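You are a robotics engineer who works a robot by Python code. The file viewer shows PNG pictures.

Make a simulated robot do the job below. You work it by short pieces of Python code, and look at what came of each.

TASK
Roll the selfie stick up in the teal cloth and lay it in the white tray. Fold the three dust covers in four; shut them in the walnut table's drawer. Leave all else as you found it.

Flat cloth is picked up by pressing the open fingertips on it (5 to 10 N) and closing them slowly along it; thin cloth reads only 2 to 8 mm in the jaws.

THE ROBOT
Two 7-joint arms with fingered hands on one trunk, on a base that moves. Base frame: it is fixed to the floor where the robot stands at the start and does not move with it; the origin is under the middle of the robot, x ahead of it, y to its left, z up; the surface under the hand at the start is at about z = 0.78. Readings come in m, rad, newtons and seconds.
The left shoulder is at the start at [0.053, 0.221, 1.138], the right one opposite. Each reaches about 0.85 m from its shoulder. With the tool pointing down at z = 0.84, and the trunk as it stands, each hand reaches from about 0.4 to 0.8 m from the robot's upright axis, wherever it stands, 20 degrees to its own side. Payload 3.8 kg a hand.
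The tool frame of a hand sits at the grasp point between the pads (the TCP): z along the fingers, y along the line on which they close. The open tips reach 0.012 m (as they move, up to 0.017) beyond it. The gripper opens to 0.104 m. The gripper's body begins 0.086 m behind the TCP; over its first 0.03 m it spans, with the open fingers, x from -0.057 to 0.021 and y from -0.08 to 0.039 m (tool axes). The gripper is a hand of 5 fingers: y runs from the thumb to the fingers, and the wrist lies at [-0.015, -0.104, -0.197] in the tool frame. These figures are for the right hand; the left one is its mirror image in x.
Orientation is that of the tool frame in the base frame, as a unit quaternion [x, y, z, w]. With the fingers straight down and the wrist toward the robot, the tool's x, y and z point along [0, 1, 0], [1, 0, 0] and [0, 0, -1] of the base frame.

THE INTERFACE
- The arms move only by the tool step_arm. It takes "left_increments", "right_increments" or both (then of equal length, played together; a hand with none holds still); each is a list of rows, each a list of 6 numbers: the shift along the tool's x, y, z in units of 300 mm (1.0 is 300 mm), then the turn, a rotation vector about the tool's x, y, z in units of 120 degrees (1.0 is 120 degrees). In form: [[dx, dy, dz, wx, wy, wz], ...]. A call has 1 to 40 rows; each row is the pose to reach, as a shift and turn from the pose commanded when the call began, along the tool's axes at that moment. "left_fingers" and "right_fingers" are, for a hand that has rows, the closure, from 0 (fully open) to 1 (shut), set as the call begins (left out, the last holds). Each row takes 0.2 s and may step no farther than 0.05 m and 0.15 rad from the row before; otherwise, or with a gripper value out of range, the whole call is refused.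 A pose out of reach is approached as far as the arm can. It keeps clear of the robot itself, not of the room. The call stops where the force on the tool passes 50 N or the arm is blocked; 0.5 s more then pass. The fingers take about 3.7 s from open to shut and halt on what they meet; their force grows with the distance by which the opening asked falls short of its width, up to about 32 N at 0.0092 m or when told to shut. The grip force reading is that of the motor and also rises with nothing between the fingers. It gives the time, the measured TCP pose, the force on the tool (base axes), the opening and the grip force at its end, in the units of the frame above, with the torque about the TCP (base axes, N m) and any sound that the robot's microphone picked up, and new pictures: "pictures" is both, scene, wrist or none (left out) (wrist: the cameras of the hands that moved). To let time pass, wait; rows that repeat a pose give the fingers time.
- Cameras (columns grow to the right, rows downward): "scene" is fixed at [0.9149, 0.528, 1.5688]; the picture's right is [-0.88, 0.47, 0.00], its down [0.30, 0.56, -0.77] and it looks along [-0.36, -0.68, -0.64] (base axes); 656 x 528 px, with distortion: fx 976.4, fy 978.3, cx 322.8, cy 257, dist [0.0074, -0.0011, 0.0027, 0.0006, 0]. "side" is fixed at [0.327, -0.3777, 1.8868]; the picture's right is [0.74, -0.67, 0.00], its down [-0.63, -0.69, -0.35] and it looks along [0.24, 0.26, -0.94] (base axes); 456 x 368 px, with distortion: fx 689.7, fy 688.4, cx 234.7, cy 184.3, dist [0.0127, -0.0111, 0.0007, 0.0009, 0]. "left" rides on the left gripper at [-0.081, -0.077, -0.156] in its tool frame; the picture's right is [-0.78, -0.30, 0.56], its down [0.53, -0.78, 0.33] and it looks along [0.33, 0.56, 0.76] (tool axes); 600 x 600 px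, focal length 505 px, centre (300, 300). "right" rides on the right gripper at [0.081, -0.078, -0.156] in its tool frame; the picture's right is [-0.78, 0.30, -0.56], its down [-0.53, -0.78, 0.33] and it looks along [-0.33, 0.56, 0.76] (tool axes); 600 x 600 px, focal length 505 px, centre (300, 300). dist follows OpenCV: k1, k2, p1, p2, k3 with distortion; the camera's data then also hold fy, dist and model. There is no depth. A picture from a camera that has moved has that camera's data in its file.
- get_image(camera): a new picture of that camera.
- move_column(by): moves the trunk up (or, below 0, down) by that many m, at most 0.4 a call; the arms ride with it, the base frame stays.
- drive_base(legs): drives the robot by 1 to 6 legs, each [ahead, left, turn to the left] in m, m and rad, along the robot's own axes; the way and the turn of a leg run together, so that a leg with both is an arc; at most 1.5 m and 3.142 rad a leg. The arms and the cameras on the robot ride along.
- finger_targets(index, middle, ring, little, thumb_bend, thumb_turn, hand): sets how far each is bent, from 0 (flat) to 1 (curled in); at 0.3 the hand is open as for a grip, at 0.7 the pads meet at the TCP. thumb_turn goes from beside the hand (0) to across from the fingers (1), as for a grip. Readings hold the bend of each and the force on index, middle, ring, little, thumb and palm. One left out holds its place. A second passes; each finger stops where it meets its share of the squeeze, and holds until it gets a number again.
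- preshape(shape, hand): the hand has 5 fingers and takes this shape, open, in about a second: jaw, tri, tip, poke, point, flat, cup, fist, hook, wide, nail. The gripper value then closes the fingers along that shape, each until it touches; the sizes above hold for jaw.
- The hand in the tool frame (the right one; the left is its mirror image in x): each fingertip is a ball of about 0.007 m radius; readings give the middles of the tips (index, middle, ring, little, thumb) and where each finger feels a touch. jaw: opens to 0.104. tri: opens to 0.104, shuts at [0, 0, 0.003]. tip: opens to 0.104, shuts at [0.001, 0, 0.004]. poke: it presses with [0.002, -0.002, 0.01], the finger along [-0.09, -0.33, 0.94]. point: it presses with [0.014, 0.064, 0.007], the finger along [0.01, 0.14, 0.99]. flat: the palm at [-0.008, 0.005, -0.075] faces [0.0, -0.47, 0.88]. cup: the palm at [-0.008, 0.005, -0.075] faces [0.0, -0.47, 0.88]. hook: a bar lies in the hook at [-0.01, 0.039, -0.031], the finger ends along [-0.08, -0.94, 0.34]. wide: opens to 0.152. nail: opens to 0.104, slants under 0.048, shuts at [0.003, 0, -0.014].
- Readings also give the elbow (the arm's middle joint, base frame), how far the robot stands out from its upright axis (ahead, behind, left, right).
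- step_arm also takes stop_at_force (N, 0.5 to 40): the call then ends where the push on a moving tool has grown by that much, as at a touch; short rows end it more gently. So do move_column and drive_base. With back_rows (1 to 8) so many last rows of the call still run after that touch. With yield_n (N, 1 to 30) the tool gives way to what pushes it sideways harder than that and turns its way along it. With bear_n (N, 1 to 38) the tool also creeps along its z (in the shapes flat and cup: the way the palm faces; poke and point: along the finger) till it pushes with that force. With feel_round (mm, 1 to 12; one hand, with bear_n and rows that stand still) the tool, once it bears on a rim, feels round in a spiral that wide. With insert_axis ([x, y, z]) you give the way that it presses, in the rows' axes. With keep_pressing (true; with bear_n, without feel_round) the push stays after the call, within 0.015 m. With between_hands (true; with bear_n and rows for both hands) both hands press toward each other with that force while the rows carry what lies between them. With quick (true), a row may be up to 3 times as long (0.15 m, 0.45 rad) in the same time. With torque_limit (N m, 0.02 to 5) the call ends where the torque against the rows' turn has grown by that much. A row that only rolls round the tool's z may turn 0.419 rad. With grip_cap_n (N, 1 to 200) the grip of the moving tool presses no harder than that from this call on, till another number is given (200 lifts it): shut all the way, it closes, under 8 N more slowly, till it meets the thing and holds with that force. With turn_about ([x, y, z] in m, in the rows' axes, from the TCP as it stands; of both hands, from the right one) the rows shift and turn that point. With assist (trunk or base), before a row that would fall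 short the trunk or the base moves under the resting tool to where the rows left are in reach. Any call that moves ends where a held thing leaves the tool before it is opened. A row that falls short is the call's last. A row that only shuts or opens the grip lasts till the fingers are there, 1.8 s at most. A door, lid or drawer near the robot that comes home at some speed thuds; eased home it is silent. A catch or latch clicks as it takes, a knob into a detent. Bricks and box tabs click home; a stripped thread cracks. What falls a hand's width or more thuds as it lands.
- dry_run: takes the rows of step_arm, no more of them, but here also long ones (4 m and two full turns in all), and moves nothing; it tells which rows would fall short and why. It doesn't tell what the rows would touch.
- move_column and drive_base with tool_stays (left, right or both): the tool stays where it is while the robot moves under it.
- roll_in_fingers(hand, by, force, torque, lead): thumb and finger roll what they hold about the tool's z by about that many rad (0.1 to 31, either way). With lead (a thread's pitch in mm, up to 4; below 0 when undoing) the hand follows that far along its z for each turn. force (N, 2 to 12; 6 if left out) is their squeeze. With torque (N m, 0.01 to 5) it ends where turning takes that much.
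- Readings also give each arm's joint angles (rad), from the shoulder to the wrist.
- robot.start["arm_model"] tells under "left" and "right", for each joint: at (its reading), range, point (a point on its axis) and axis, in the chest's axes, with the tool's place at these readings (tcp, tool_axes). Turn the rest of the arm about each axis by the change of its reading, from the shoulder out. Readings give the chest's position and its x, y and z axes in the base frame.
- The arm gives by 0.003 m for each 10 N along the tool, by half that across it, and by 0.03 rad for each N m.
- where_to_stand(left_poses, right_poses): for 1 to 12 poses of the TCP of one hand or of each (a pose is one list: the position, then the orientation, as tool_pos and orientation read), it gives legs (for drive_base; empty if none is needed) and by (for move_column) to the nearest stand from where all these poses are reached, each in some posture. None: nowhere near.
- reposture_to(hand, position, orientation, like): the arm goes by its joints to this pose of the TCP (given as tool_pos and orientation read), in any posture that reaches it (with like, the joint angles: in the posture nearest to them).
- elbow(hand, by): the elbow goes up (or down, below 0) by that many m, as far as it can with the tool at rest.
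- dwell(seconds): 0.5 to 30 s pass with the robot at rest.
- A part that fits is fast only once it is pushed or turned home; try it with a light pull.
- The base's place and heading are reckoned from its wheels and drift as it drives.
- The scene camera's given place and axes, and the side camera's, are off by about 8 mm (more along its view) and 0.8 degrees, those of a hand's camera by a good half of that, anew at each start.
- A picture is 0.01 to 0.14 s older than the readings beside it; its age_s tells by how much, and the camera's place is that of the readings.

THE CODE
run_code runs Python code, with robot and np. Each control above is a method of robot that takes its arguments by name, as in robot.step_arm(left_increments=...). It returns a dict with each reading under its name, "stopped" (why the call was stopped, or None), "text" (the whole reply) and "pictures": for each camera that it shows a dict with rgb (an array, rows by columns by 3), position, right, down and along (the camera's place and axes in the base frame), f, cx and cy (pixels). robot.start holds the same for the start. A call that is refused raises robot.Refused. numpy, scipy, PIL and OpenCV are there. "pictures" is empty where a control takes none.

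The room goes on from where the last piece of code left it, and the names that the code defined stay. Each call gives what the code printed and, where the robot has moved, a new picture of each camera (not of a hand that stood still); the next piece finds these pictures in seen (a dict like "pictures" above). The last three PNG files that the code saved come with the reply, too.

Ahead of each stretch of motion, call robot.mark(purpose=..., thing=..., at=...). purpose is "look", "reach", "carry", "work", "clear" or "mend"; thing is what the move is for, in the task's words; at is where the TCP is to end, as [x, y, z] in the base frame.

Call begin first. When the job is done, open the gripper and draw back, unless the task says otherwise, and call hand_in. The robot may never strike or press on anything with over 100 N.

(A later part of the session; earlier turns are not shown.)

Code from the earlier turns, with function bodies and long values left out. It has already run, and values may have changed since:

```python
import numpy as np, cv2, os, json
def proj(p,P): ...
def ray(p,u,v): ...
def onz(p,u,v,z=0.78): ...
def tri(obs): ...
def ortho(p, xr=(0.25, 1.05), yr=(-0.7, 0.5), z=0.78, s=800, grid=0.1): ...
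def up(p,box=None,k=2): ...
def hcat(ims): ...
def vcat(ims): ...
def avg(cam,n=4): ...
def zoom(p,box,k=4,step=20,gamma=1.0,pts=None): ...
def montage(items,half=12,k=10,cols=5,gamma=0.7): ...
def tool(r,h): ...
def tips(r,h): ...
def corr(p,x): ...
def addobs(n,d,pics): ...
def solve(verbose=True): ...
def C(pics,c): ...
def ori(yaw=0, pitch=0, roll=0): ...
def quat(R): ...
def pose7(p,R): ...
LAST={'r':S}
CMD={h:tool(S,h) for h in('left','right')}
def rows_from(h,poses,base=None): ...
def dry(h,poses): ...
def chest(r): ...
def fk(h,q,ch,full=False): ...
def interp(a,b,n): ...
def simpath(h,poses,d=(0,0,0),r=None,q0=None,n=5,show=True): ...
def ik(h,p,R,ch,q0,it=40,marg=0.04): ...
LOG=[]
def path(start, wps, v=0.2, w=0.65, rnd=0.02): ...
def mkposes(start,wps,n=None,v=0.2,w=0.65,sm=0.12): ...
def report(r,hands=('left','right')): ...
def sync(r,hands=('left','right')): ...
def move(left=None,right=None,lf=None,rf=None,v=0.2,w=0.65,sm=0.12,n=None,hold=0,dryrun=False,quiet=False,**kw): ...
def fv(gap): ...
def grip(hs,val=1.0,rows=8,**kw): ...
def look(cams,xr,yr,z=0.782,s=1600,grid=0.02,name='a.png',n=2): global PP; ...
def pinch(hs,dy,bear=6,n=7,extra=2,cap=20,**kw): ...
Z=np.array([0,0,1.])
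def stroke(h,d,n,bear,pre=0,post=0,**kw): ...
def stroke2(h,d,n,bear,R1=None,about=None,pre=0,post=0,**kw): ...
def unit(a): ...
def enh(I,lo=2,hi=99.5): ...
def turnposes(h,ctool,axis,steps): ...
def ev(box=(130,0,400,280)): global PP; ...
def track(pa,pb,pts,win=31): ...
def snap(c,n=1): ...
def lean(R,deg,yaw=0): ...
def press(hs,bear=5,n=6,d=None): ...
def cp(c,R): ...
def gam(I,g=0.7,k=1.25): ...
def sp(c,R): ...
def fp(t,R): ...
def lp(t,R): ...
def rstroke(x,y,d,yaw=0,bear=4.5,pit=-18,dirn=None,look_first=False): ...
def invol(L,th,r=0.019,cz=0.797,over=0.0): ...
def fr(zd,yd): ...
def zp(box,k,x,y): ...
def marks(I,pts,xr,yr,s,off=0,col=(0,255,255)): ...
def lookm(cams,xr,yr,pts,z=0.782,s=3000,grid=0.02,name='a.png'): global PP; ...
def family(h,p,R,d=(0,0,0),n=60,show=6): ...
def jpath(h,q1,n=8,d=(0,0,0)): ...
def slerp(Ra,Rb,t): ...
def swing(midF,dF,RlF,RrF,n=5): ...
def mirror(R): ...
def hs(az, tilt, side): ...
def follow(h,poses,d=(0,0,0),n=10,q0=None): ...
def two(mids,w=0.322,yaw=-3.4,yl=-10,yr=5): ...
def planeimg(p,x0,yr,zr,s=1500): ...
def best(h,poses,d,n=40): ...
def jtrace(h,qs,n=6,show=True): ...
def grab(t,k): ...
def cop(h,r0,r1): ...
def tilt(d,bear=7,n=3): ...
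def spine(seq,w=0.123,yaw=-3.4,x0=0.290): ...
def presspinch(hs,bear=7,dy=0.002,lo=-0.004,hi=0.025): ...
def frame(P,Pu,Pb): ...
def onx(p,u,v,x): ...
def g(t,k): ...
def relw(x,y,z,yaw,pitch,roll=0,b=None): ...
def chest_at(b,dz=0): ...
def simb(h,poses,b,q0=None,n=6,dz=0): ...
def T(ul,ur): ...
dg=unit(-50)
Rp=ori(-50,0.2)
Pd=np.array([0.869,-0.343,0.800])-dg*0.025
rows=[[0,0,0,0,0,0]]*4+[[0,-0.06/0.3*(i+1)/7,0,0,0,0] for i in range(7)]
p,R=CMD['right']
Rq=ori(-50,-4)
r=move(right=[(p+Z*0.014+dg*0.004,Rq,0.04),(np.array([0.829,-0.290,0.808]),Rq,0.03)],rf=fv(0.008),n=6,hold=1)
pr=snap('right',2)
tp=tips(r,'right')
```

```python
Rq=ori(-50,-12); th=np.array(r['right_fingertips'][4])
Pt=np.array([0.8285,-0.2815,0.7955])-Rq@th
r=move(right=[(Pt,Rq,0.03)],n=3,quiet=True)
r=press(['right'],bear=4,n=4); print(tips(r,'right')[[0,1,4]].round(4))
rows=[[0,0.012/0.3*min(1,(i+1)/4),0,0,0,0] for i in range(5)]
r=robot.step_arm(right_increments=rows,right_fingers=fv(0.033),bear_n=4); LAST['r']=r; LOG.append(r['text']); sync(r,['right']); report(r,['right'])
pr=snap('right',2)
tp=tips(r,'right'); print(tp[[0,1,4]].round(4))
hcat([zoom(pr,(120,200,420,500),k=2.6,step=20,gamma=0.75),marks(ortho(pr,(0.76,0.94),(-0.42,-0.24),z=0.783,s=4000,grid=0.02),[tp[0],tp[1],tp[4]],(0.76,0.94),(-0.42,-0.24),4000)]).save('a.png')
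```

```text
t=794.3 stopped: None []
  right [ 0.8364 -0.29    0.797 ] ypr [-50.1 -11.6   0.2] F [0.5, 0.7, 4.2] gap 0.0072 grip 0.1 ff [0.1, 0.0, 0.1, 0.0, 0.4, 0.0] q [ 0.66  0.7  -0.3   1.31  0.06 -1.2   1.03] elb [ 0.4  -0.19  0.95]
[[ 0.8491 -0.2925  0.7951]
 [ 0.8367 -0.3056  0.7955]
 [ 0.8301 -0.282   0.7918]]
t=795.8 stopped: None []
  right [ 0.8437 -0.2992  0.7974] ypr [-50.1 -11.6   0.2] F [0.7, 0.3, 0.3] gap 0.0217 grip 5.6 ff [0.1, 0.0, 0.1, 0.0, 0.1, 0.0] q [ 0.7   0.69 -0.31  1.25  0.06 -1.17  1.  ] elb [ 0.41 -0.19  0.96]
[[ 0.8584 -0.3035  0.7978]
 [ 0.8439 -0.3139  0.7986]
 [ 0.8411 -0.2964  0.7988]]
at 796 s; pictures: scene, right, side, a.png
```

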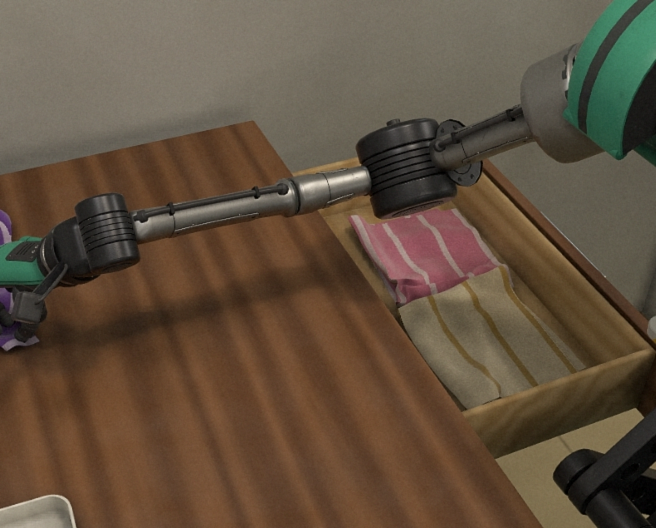

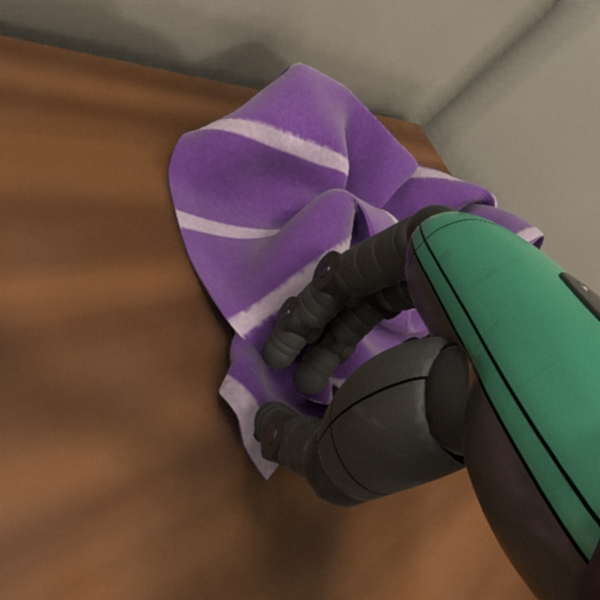

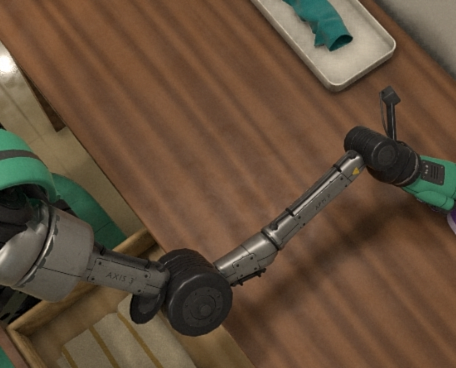

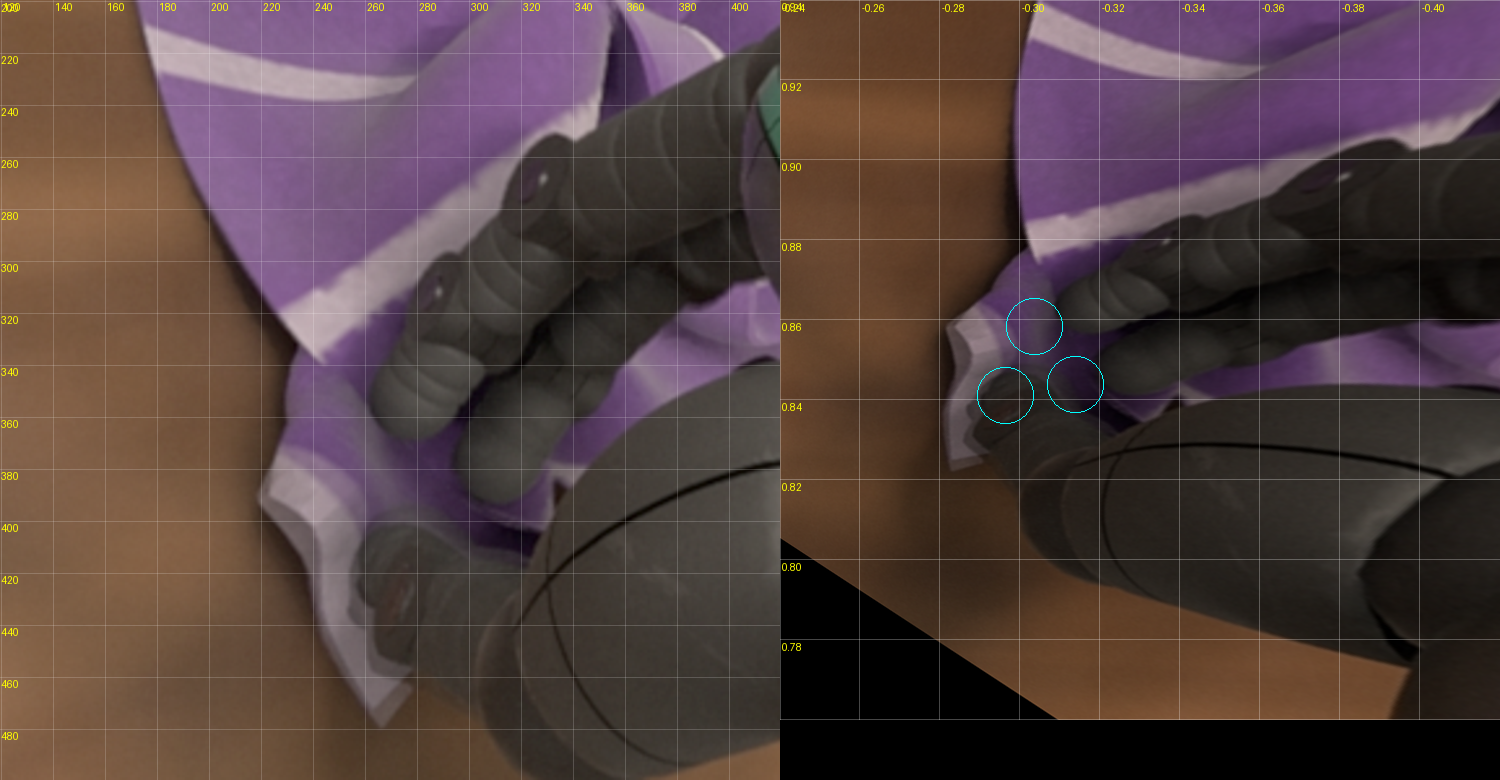

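```python
print('\n'.join(l for l in r['text'].split('\n') if not l.startswith('left')))
pr=snap('right',1)
hcat([zoom(pr,(120,200,420,500),k=2.6,step=20,gamma=0.75),ortho(pr,(0.76,0.94),(-0.42,-0.24),z=0.783,s=4000,grid=0.02)]).save('a.png')
```

```text
clock: 795.8
right_tool_pos: [0.8437, -0.2992, 0.7974]
right_orientation: [0.935, 0.34, 0.036, 0.094]
right_ft_force: [0.7, 0.3, 0.3]
right_moment: [-0.02, 0.11, -0.08]
right_finger_gap: 0.0217
right_grip_force: 5.6
right_shape: tri
right_bend: [0.68, 0.69, 0.98, 0.99, 0.83, 1.0]
right_finger forces: [0.1, 0.0, 0.1, 0.0, 0.1, 0.0]
right_fingertips: [[0.0085, 0.0126, 0.0022], [-0.0093, 0.0114, 0.0011], [-0.0249, -0.0071, -0.0602], [-0.036, -0.0082, -0.0663], [-0.0002, -0.0035, -0.0021]]
right_joint angles: [0.7, 0.689, -0.307, 1.255, 0.059, -1.169, 1.005]
right_elbow: [0.412, -0.1889, 0.9551]
right joints allow a turn about the tool's z of: [1.047, -1.745]
trunk travel left (down, up): [-0.216, 0.24]
robot x, y, heading: [0.2122, 0.2131, 0.002]
stands out: [0.67, 0.36, 0.58, 0.56]
chest position: [0.2277, 0.2115, 1.1431]
chest axes: [[0.9884, 0.0006, -0.1516], [-0.0006, 1.0, -0.0001], [0.1516, 0.0002, 0.9884]]
at 796 s; pictures: a.png
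```

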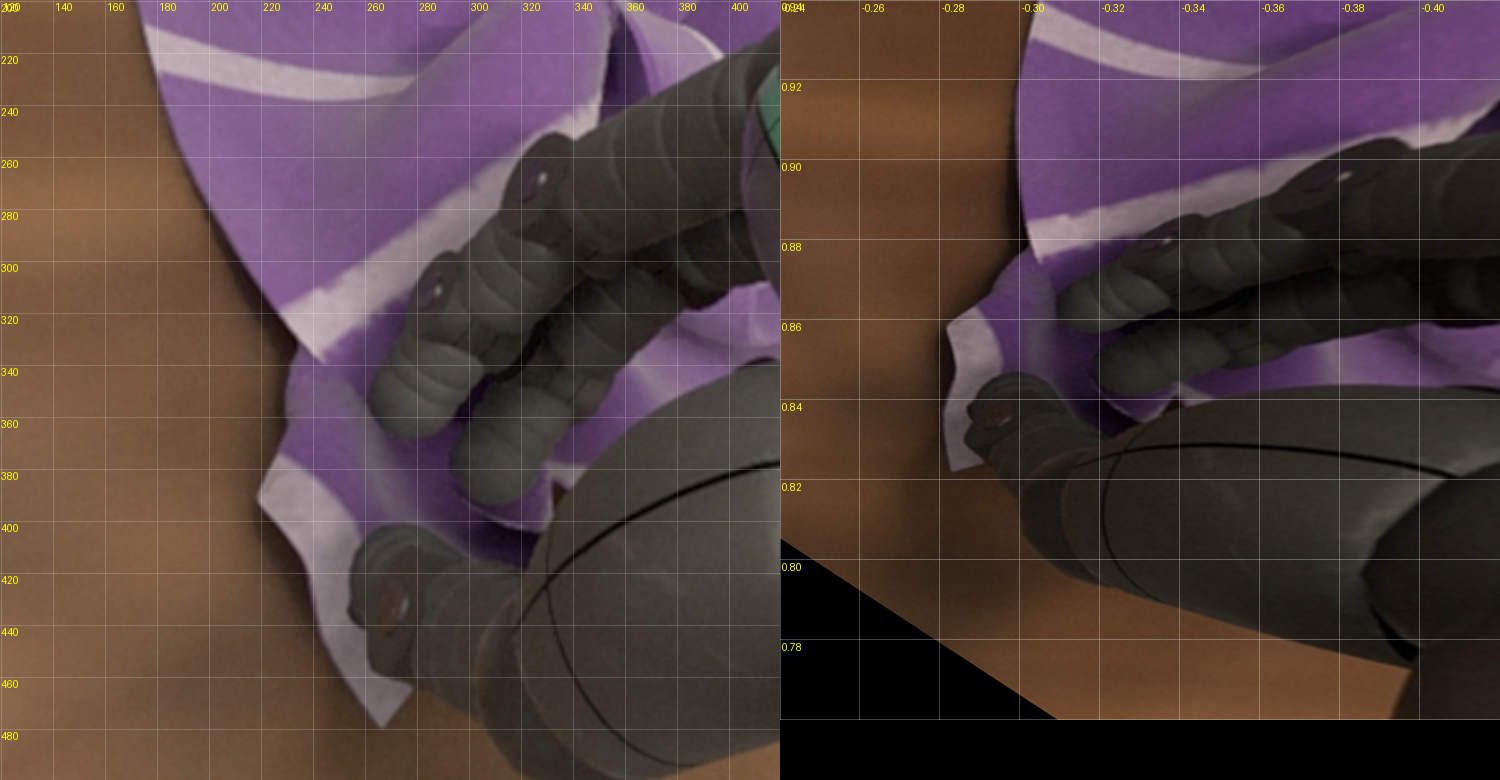

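```python
Rq=ori(-50,-0.5)
r=move(right=[(np.array([0.8415,-0.299,0.800]),Rq,0.03)],rf=fv(0.018),n=4,hold=2)
pr=snap('right',1)
tp=tips(r,'right'); print(tp[[0,1,4]].round(4),r['right_bend'])
hcat([zoom(pr,(120,200,420,500),k=2.6,step=20,gamma=0.75),marks(ortho(pr,(0.76,0.94),(-0.42,-0.24),z=0.783,s=4000,grid=0.02),[tp[0],tp[1],tp[4]],(0.76,0.94),(-0.42,-0.24),4000)]).save('a.png')
```

```text
t=797.8 stopped: None []
  right [ 0.8418 -0.2995  0.7999] ypr [-49.9  -0.6  -0.3] F [0.4, 0.2, 0.2] gap 0.0191 grip 0.2 ff [0.1, 0.1, 0.0, 0.0, 0.1, 0.1] q [ 0.83  0.66 -0.28  1.11  0.22 -1.26  0.83] elb [ 0.44 -0.18  0.97]
[[ 0.8584 -0.306   0.7958]
 [ 0.8443 -0.3163  0.7969]
 [ 0.8305 -0.2872  0.7971]] [0.63, 0.64, 0.95, 0.96, 0.63, 1.0]
at 798 s; pictures: scene, right, side, a.png
```

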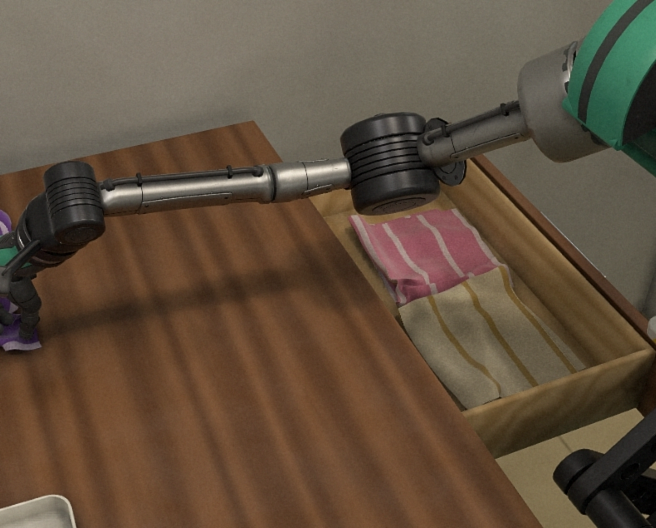

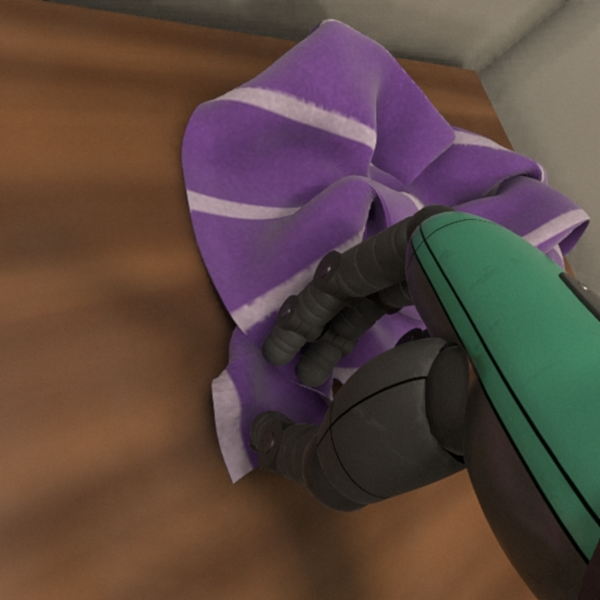

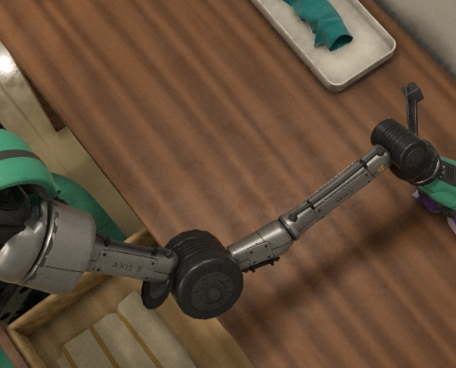

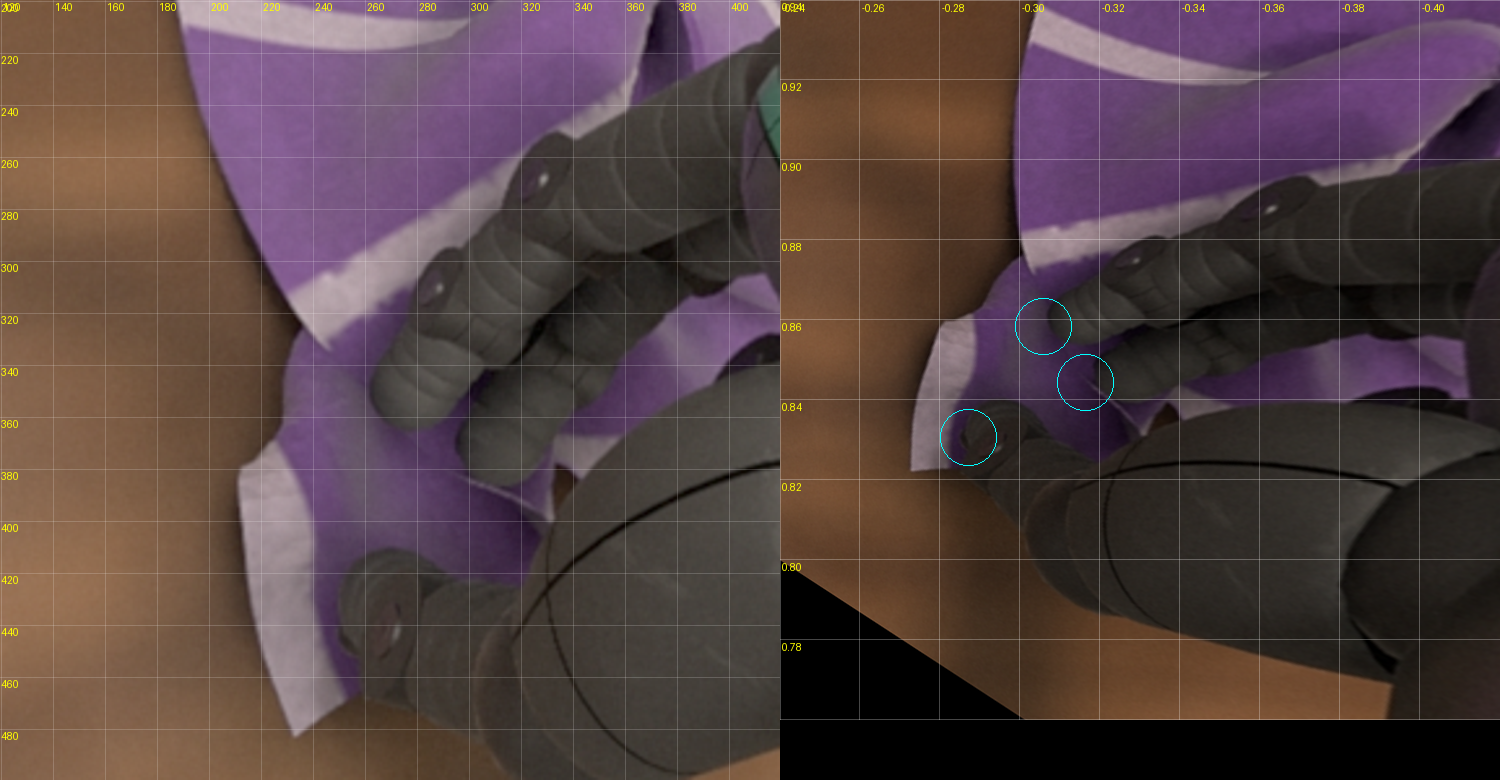

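```python
r0=LAST['r']; r=press(['right'],bear=7,n=5); print(cop('right',r0,r))
r=pinch(['right'],0.001,bear=8,n=7,extra=2,cap=20)
robot.mark(purpose='carry',thing='purple dust cover (lift it by a corner)',at=[0.78,-0.10,1.27])
p,R=CMD['right']
r=move(right=[(p+Z*0.055,ori(-50,-2))],v=0.06)
print(r['right_fingertips'])
pr=snap('right',1); ps=snap('scene',2)
hcat([zoom(pr,(120,200,420,560),k=2.2,step=20,gamma=0.75),zoom(ps,(0,180,160,400),k=3.6,step=20,gamma=0.75)]).save('a.png')
```

```text
t=799.2 stopped: None []
  right [ 0.8421 -0.2995  0.795 ] ypr [-50.   -1.1  -0. ] F [-0.3, -0.7, 6.4] gap 0.0183 grip 0.0 ff [0.1, 0.1, 0.1, 0.1, 0.0, 0.0] q [ 0.82  0.66 -0.28  1.1   0.21 -1.24  0.84] elb [ 0.44 -0.18  0.97]
(np.float64(6.2), array([0.002 , 0.0145]))
t=802.5 stopped: None []
  right [ 0.8426 -0.299   0.7942] ypr [-49.9  -0.9   0. ] F [0.3, 1.6, 7.7] gap 0.0 grip 19.8 ff [0.1, 0.1, 0.1, 0.0, 0.0, 0.1] q [ 0.83  0.66 -0.28  1.09  0.22 -1.24  0.84] elb [ 0.44 -0.18  0.97]
['left_fingertips: [[-0.0092, 0.0192, 0.0042], [0.0075, 0.0192, 0.004], [0.0248, -0.0071, -0.0553], [0.037, -0.0079, -0.0631], [0.0006, -0.0202, 0.0031]]', 'right_fingertips: [[0.0081, -0.0012, 0.0029], [-0.0092, 0.0005, 0.0028], [-0.0247, -0.0034, -0.0661], [-0.0371, -0.0056, -0.0714], [0.0003, -0.0019, 0.0022]]']
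t=804.4 stopped: None []
  right [ 0.8425 -0.3005  0.8439] ypr [-50.   -1.6   0. ] F [0.8, 0.3, -0.1] gap 0.0 grip 3.1 ff [0.0, 0.0, 0.0, 0.0, 0.1, 0.1] q [ 0.86  0.69 -0.26  1.19  0.23 -1.35  0.81] elb [ 0.44 -0.19  0.98]
[[0.0099, 0.002, 0.0039], [-0.01, 0.0025, 0.0044], [-0.0249, -0.0047, -0.0653], [-0.0371, -0.0064, -0.0696], [0.0003, -0.003, 0.0003]]
at 804 s; pictures: scene, right, side, a.png
```

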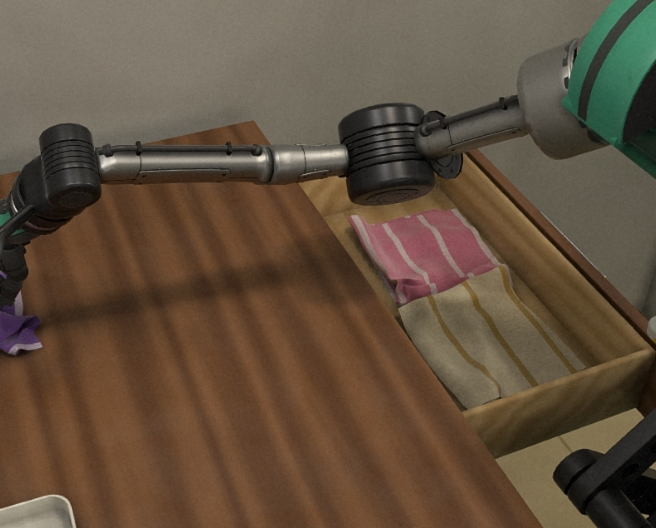

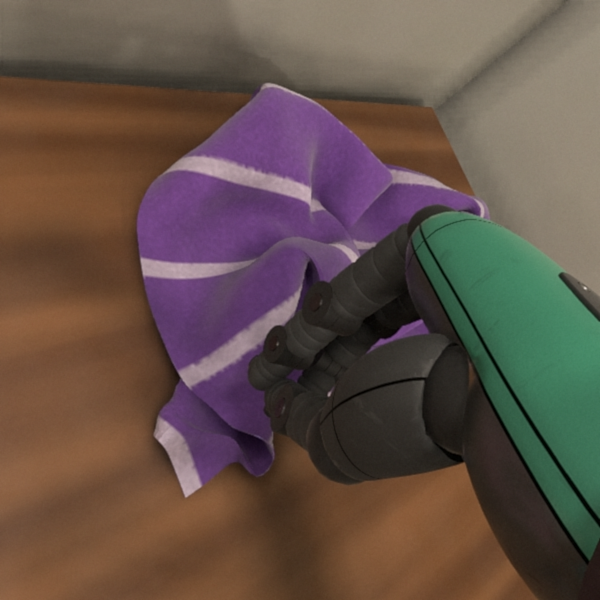

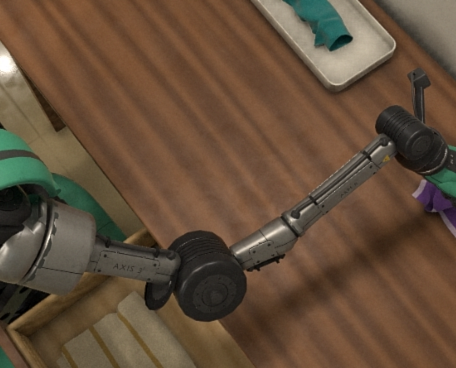

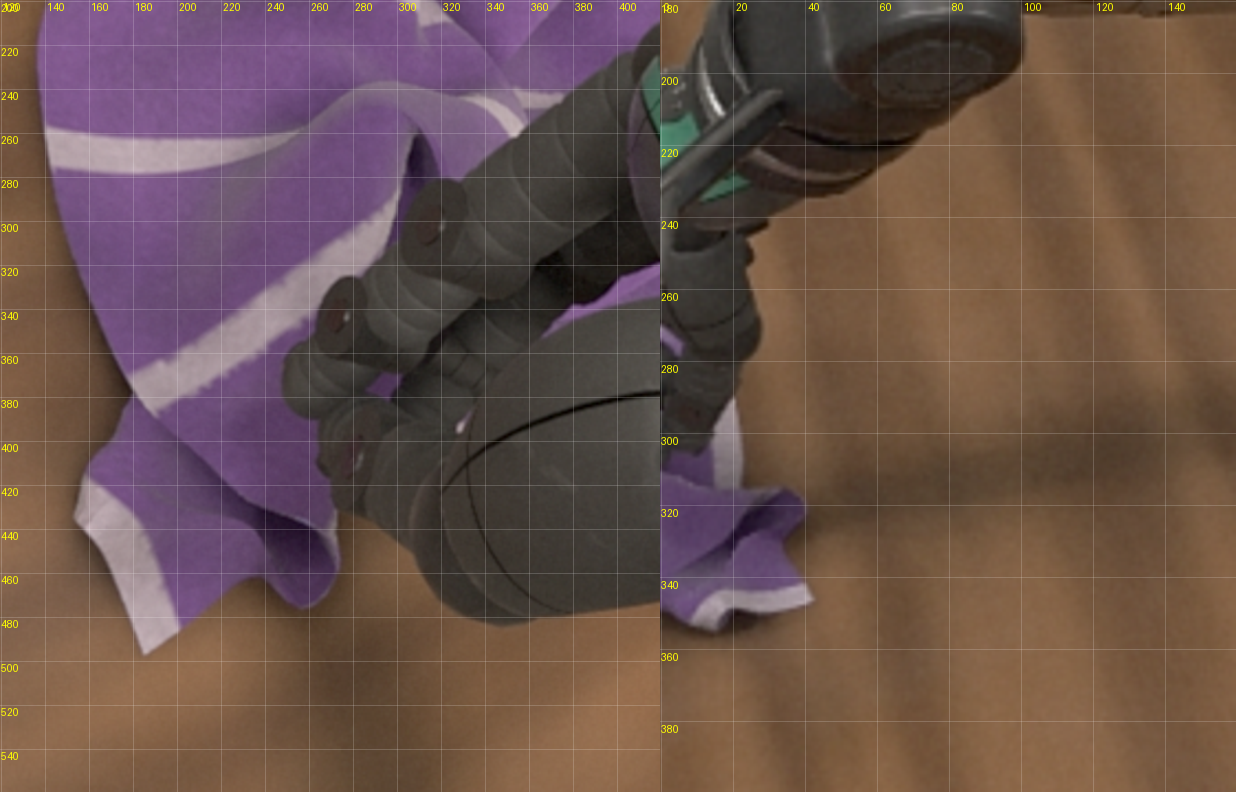

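```python
C1=onz(pr,185,497,0.783); print(C1, onz(pr,153,435,0.788), onz(pr,258,476,0.785))
robot.mark(purpose='mend',thing='purple dust cover (pinch it near the corner)',at=[0.848,-0.305,0.795])
dg=unit(-48); Rq=ori(-48,0)
Pp=np.array([C1[0],C1[1],0.801])+dg*0.043
r=move(right=[(Pp+Z*0.03,Rq,0.02),(Pp,Rq,0.05)],rf=fv(0.046),n=9)
pr=snap('right',1)
tp=tips(r,'right'); print(tp[[0,1,4]].round(4),r['right_bend'])
hcat([zoom(pr,(120,220,420,540),k=2.4,step=20,gamma=0.75),marks(ortho(pr,(0.76,0.94),(-0.42,-0.24),z=0.783,s=4000,grid=0.02),[tp[0],tp[1],tp[4]],(0.76,0.94),(-0.42,-0.24),4000)]).save('a.png')
```

```text
[ 0.8215 -0.2724  0.783 ] [ 0.851  -0.2679  0.788 ] [ 0.8134 -0.307   0.785 ]
t=806.9 stopped: None []
  right [ 0.8502 -0.3053  0.7955] ypr [-47.9   0.5  -0. ] F [0.9, 0.0, 0.6] gap 0.0458 grip 0.1 ff [0.0, 0.0, 0.1, 0.1, 0.1, 0.0] q [ 0.88  0.64 -0.28  1.01  0.24 -1.21  0.76] elb [ 0.45 -0.18  0.98]
[[ 0.877  -0.3217  0.7911]
 [ 0.8635 -0.3336  0.7916]
 [ 0.8292 -0.2815  0.7935]] [0.52, 0.52, 0.95, 0.97, 0.52, 1.0]
at 807 s; pictures: scene, right, side, a.png
```

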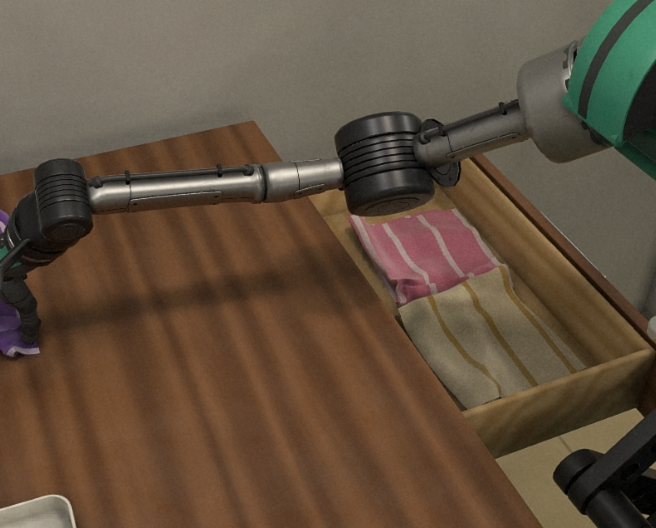

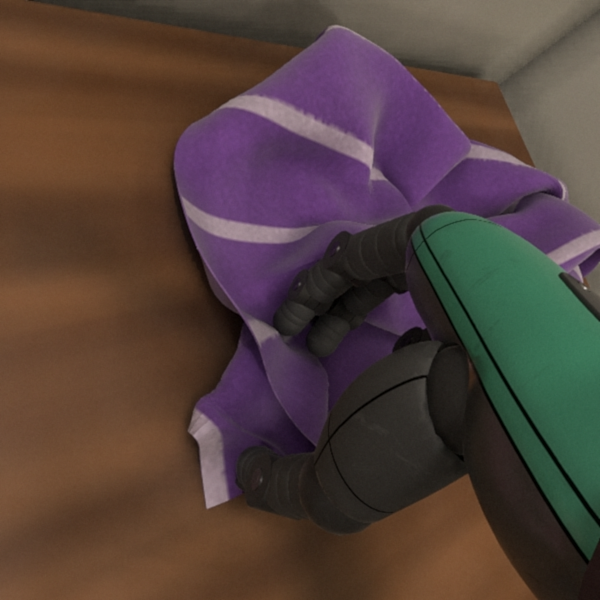

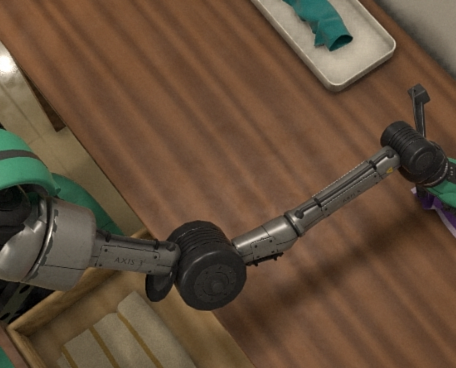

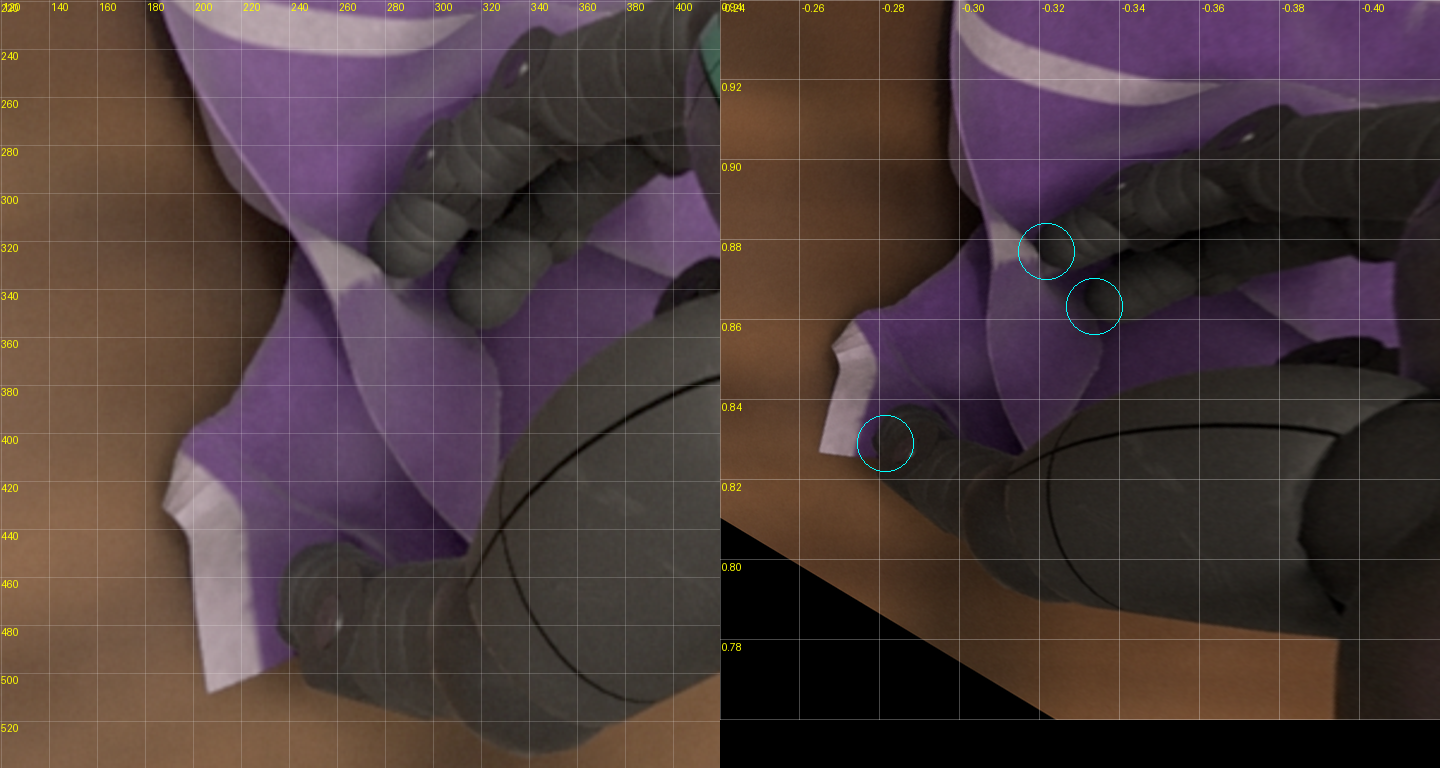

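```python
r=presspinch(['right'],dy=0.002)
robot.mark(purpose='carry',thing='purple dust cover (lift it by a corner)',at=[0.78,-0.10,1.27])
p,R=CMD['right']
r=move(right=[(p+Z*0.055,ori(-48,-2))],v=0.06)
print(r['right_fingertips'])
pr=snap('right',1); ps=snap('scene',2)
hcat([zoom(pr,(120,200,420,560),k=2.2,step=20,gamma=0.75),zoom(ps,(0,180,160,400),k=3.6,step=20,gamma=0.75)]).save('a.png')
```

```text
t=808.4 stopped: None []
  right [ 0.8503 -0.3056  0.7945] ypr [-47.9  -0.1  -0. ] F [0.7, -0.4, 6.9] gap 0.0461 grip 0.0 ff [0.1, 0.0, 0.0, 0.0, 0.0, 0.0] q [ 0.87  0.64 -0.28  1.02  0.23 -1.2   0.76] elb [ 0.45 -0.18  0.98]
cop {'right': (np.float64(6.3), array([0.0134, 0.0283]))}
t=809.1 stopped: None []
  right [ 0.8507 -0.3054  0.7945] ypr [-47.9  -0.8   0.1] F [0.9, 0.5, 6.8] gap 0.0455 grip 0.1 ff [0.1, 0.1, 0.0, 0.0, 0.1, 0.0] q [ 0.86  0.64 -0.28  1.03  0.22 -1.19  0.77] elb [ 0.44 -0.18  0.98]
cop {'right': (np.float64(6.2), array([0.0007, 0.0017]))}
t=813.9 stopped: None []
  right [ 0.8516 -0.307   0.7951] ypr [-47.9  -0.7  -0. ] F [0.4, 0.8, 7.9] gap 0.0 grip 20.7 ff [0.0, 0.0, 0.1, 0.0, 0.1, 0.0] q [ 0.87  0.64 -0.28  1.01  0.22 -1.19  0.77] elb [ 0.45 -0.18  0.98]
['left_fingertips: [[-0.0092, 0.0192, 0.0042], [0.0075, 0.0192, 0.004], [0.0248, -0.0071, -0.0553], [0.037, -0.0079, -0.0631], [0.0006, -0.0202, 0.0031]]', 'right_fingertips: [[0.0042, 0.0002, 0.0031], [-0.0079, 0.0019, 0.0042], [-0.0247, -0.0037, -0.0651], [-0.0376, -0.005, -0.07], [-0.0018, -0.0142, 0.0047]]']
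t=815.6 stopped: None []
  right [ 0.8519 -0.3072  0.845 ] ypr [-48.   -1.6   0.3] F [0.7, 0.3, -0.2] gap 0.0 grip 20.3 ff [0.1, 0.0, 0.0, 0.1, 0.0, 0.1] q [ 0.89  0.68 -0.25  1.12  0.24 -1.3   0.75] elb [ 0.45 -0.19  0.99]
[[0.006, 0.0007, 0.0039], [-0.0079, 0.0019, 0.0042], [-0.0247, -0.0037, -0.0651], [-0.0376, -0.005, -0.07], [-0.0012, -0.0131, 0.0025]]
at 816 s; pictures: scene, right, side, a.png
```

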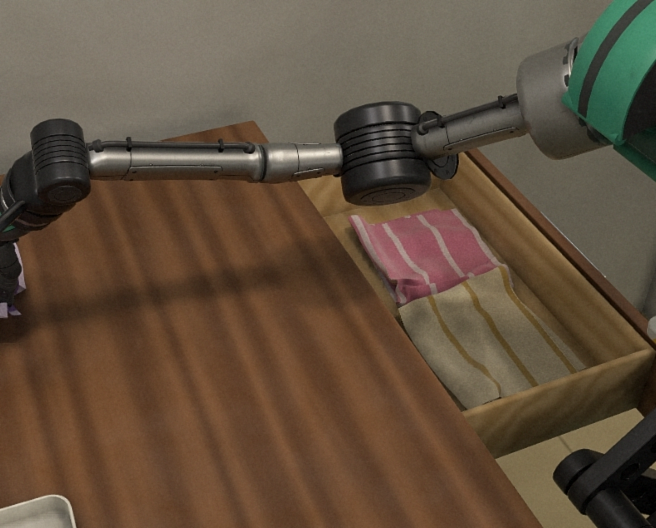

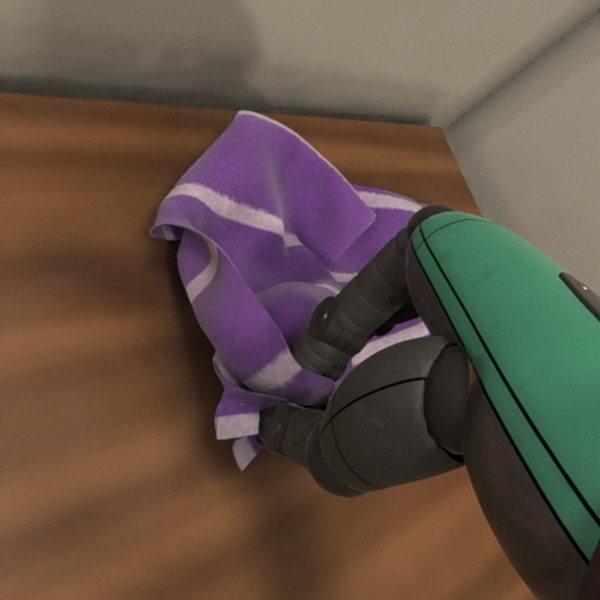

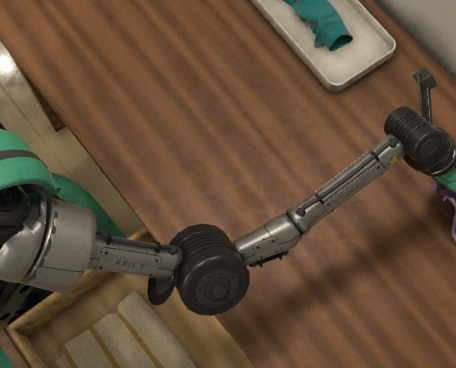

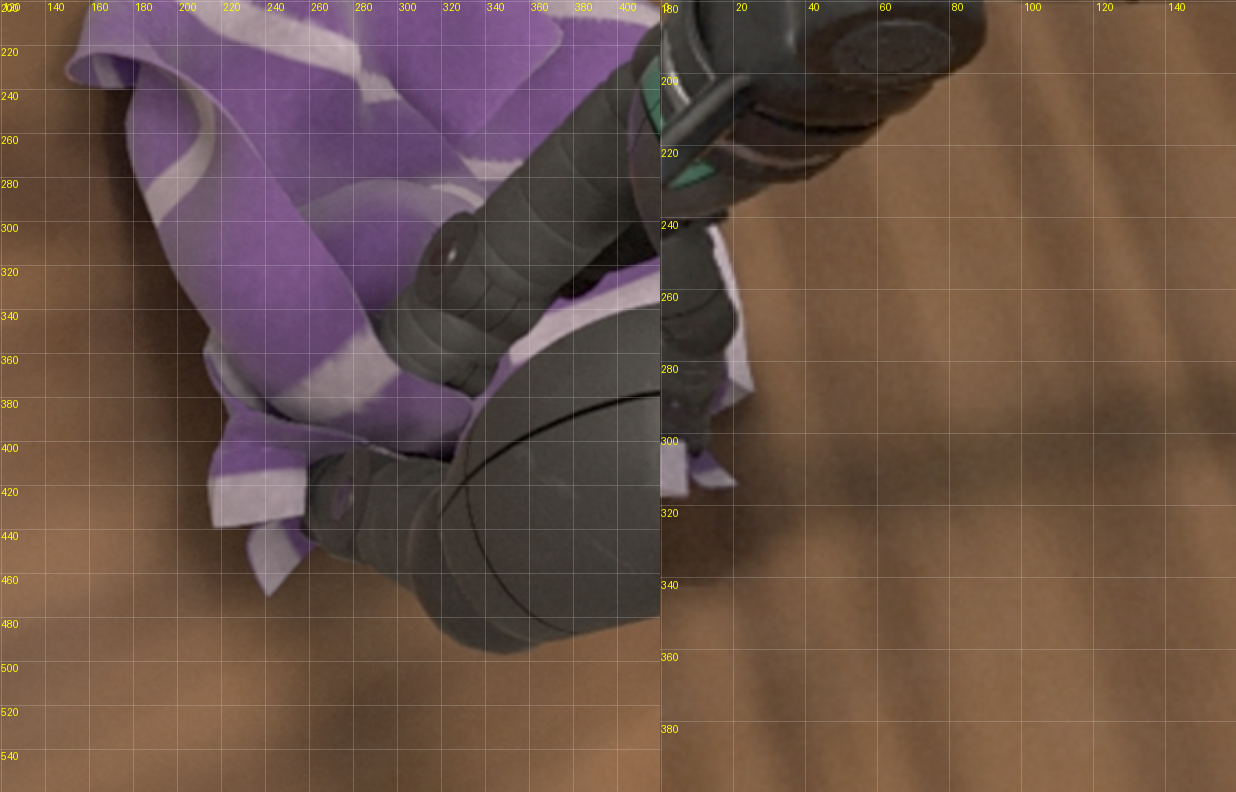

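```python
W=[(np.array([0.83,-0.29,1.0]),ori(-35,-12)),(np.array([0.775,-0.19,1.2]),ori(-10,-28)),(np.array([0.765,-0.035,1.28]),ori(15,-38))]
simpath('right',[w[:2] for w in W])
r=move(right=W,dryrun=True)
if 'every row is in reach' in r['text']:
    r=move(right=W,v=0.17)
    r=robot.drive_base(legs=[[-0.175,0,0]]); LAST['r']=r; sync(r); report(r); print(g(r['text'],'robot x, y, heading'))
```

```text
right [ 0.83 -0.29  1.  ] err 0.000 0.00 (max 0.000 0.00) q [ 0.87  0.88 -0.19  1.54  0.42 -1.44  0.61] elbow [ 0.42 -0.23  1.01] wrist [ 0.7  -0.22  1.17]
   right [ 0.775 -0.19   1.2  ] err 0.000 0.00 (max 0.000 0.00) q [ 1.07  1.08 -0.14  1.91  0.84 -1.47  0.46] elbow [ 0.4  -0.26  1.07] wrist [ 0.59 -0.17  1.33]
   right [ 0.765 -0.035  1.28 ] err 0.000 0.00 (max 0.000 0.00) q [ 1.37  0.95 -0.33  1.96  1.06 -1.35  0.4 ] elbow [ 0.44 -0.24  1.1 ] wrist [ 0.57 -0.1   1.37]
16 rows; every row is in reach
right 
t=819.9 stopped: None []
  right [ 0.7676 -0.0361  1.2754] ypr [ 14.9 -37.6   0.2] F [1.2, 0.1, -0.2] gap 0.0 grip 19.9 ff [0.0, 0.0, 0.0, 0.1, 0.0, 0.1] q [ 1.27  0.71 -0.13  1.96  0.9  -1.53  0.28] elb [ 0.48 -0.2   1.07]
t=822.2 stopped: None []
  left [0.5067 0.433  0.9293] ypr [-39.8 -19.9  -0.1] F [0.3, -0.3, 0.1] gap 0.0258 grip 0.0 ff [0.0, 0.0, 0.0, 0.0, 0.0, 0.1] q [ 1.28  1.58 -1.32  2.24  1.53 -0.42 -0.09] elb [0.12 0.73 1.13]
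  right [ 0.5936 -0.0338  1.2756] ypr [ 15.2 -37.7   0.2] F [1.1, 0.3, -0.5] gap 0.0 grip 20.2 ff [0.1, 0.0, 0.0, 0.0, 0.0, 0.0] q [ 1.27  0.71 -0.13  1.96  0.9  -1.53  0.28] elb [ 0.31 -0.2   1.07]
[0.0399, 0.2107, 0.004]
at 823 s; pictures: scene, right, left, side
```

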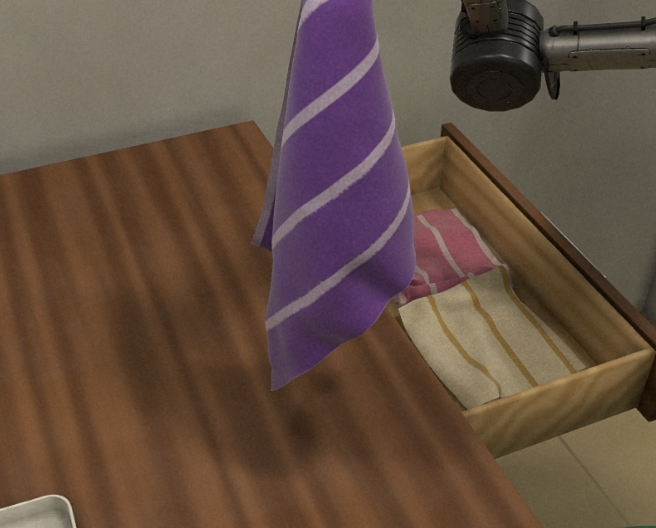

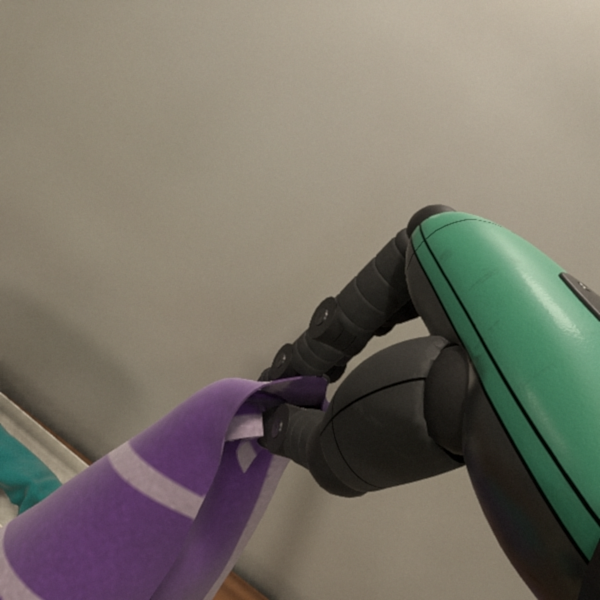

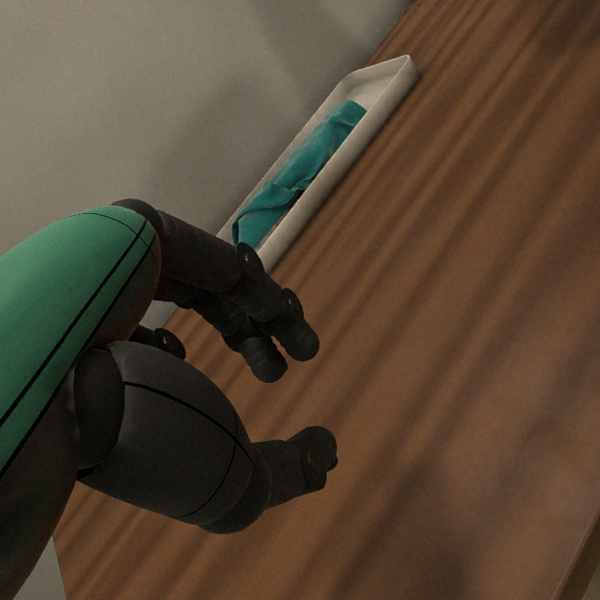

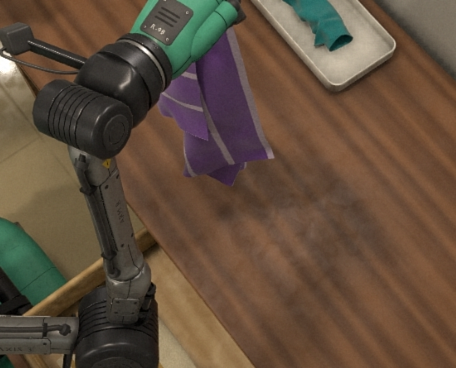

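```python
import time
time.sleep(2.5)
ps=snap('scene',1); pd=snap('side',1); time.sleep(1); ps2=snap('scene',1)
print(np.abs(ps['rgb'].astype(int)-ps2['rgb'])[:,230:430].max(2).__gt__(40).sum())
ps=snap('scene',2); pd=snap('side',2)
hcat([zoom(ps,(220,0,440,410),k=2.2,step=20,gamma=0.7),zoom(pd,(140,10,300,200),k=4.7,step=20,gamma=0.7)]).save('a.png')
```

```text
0
at 826 s; pictures: a.png
```

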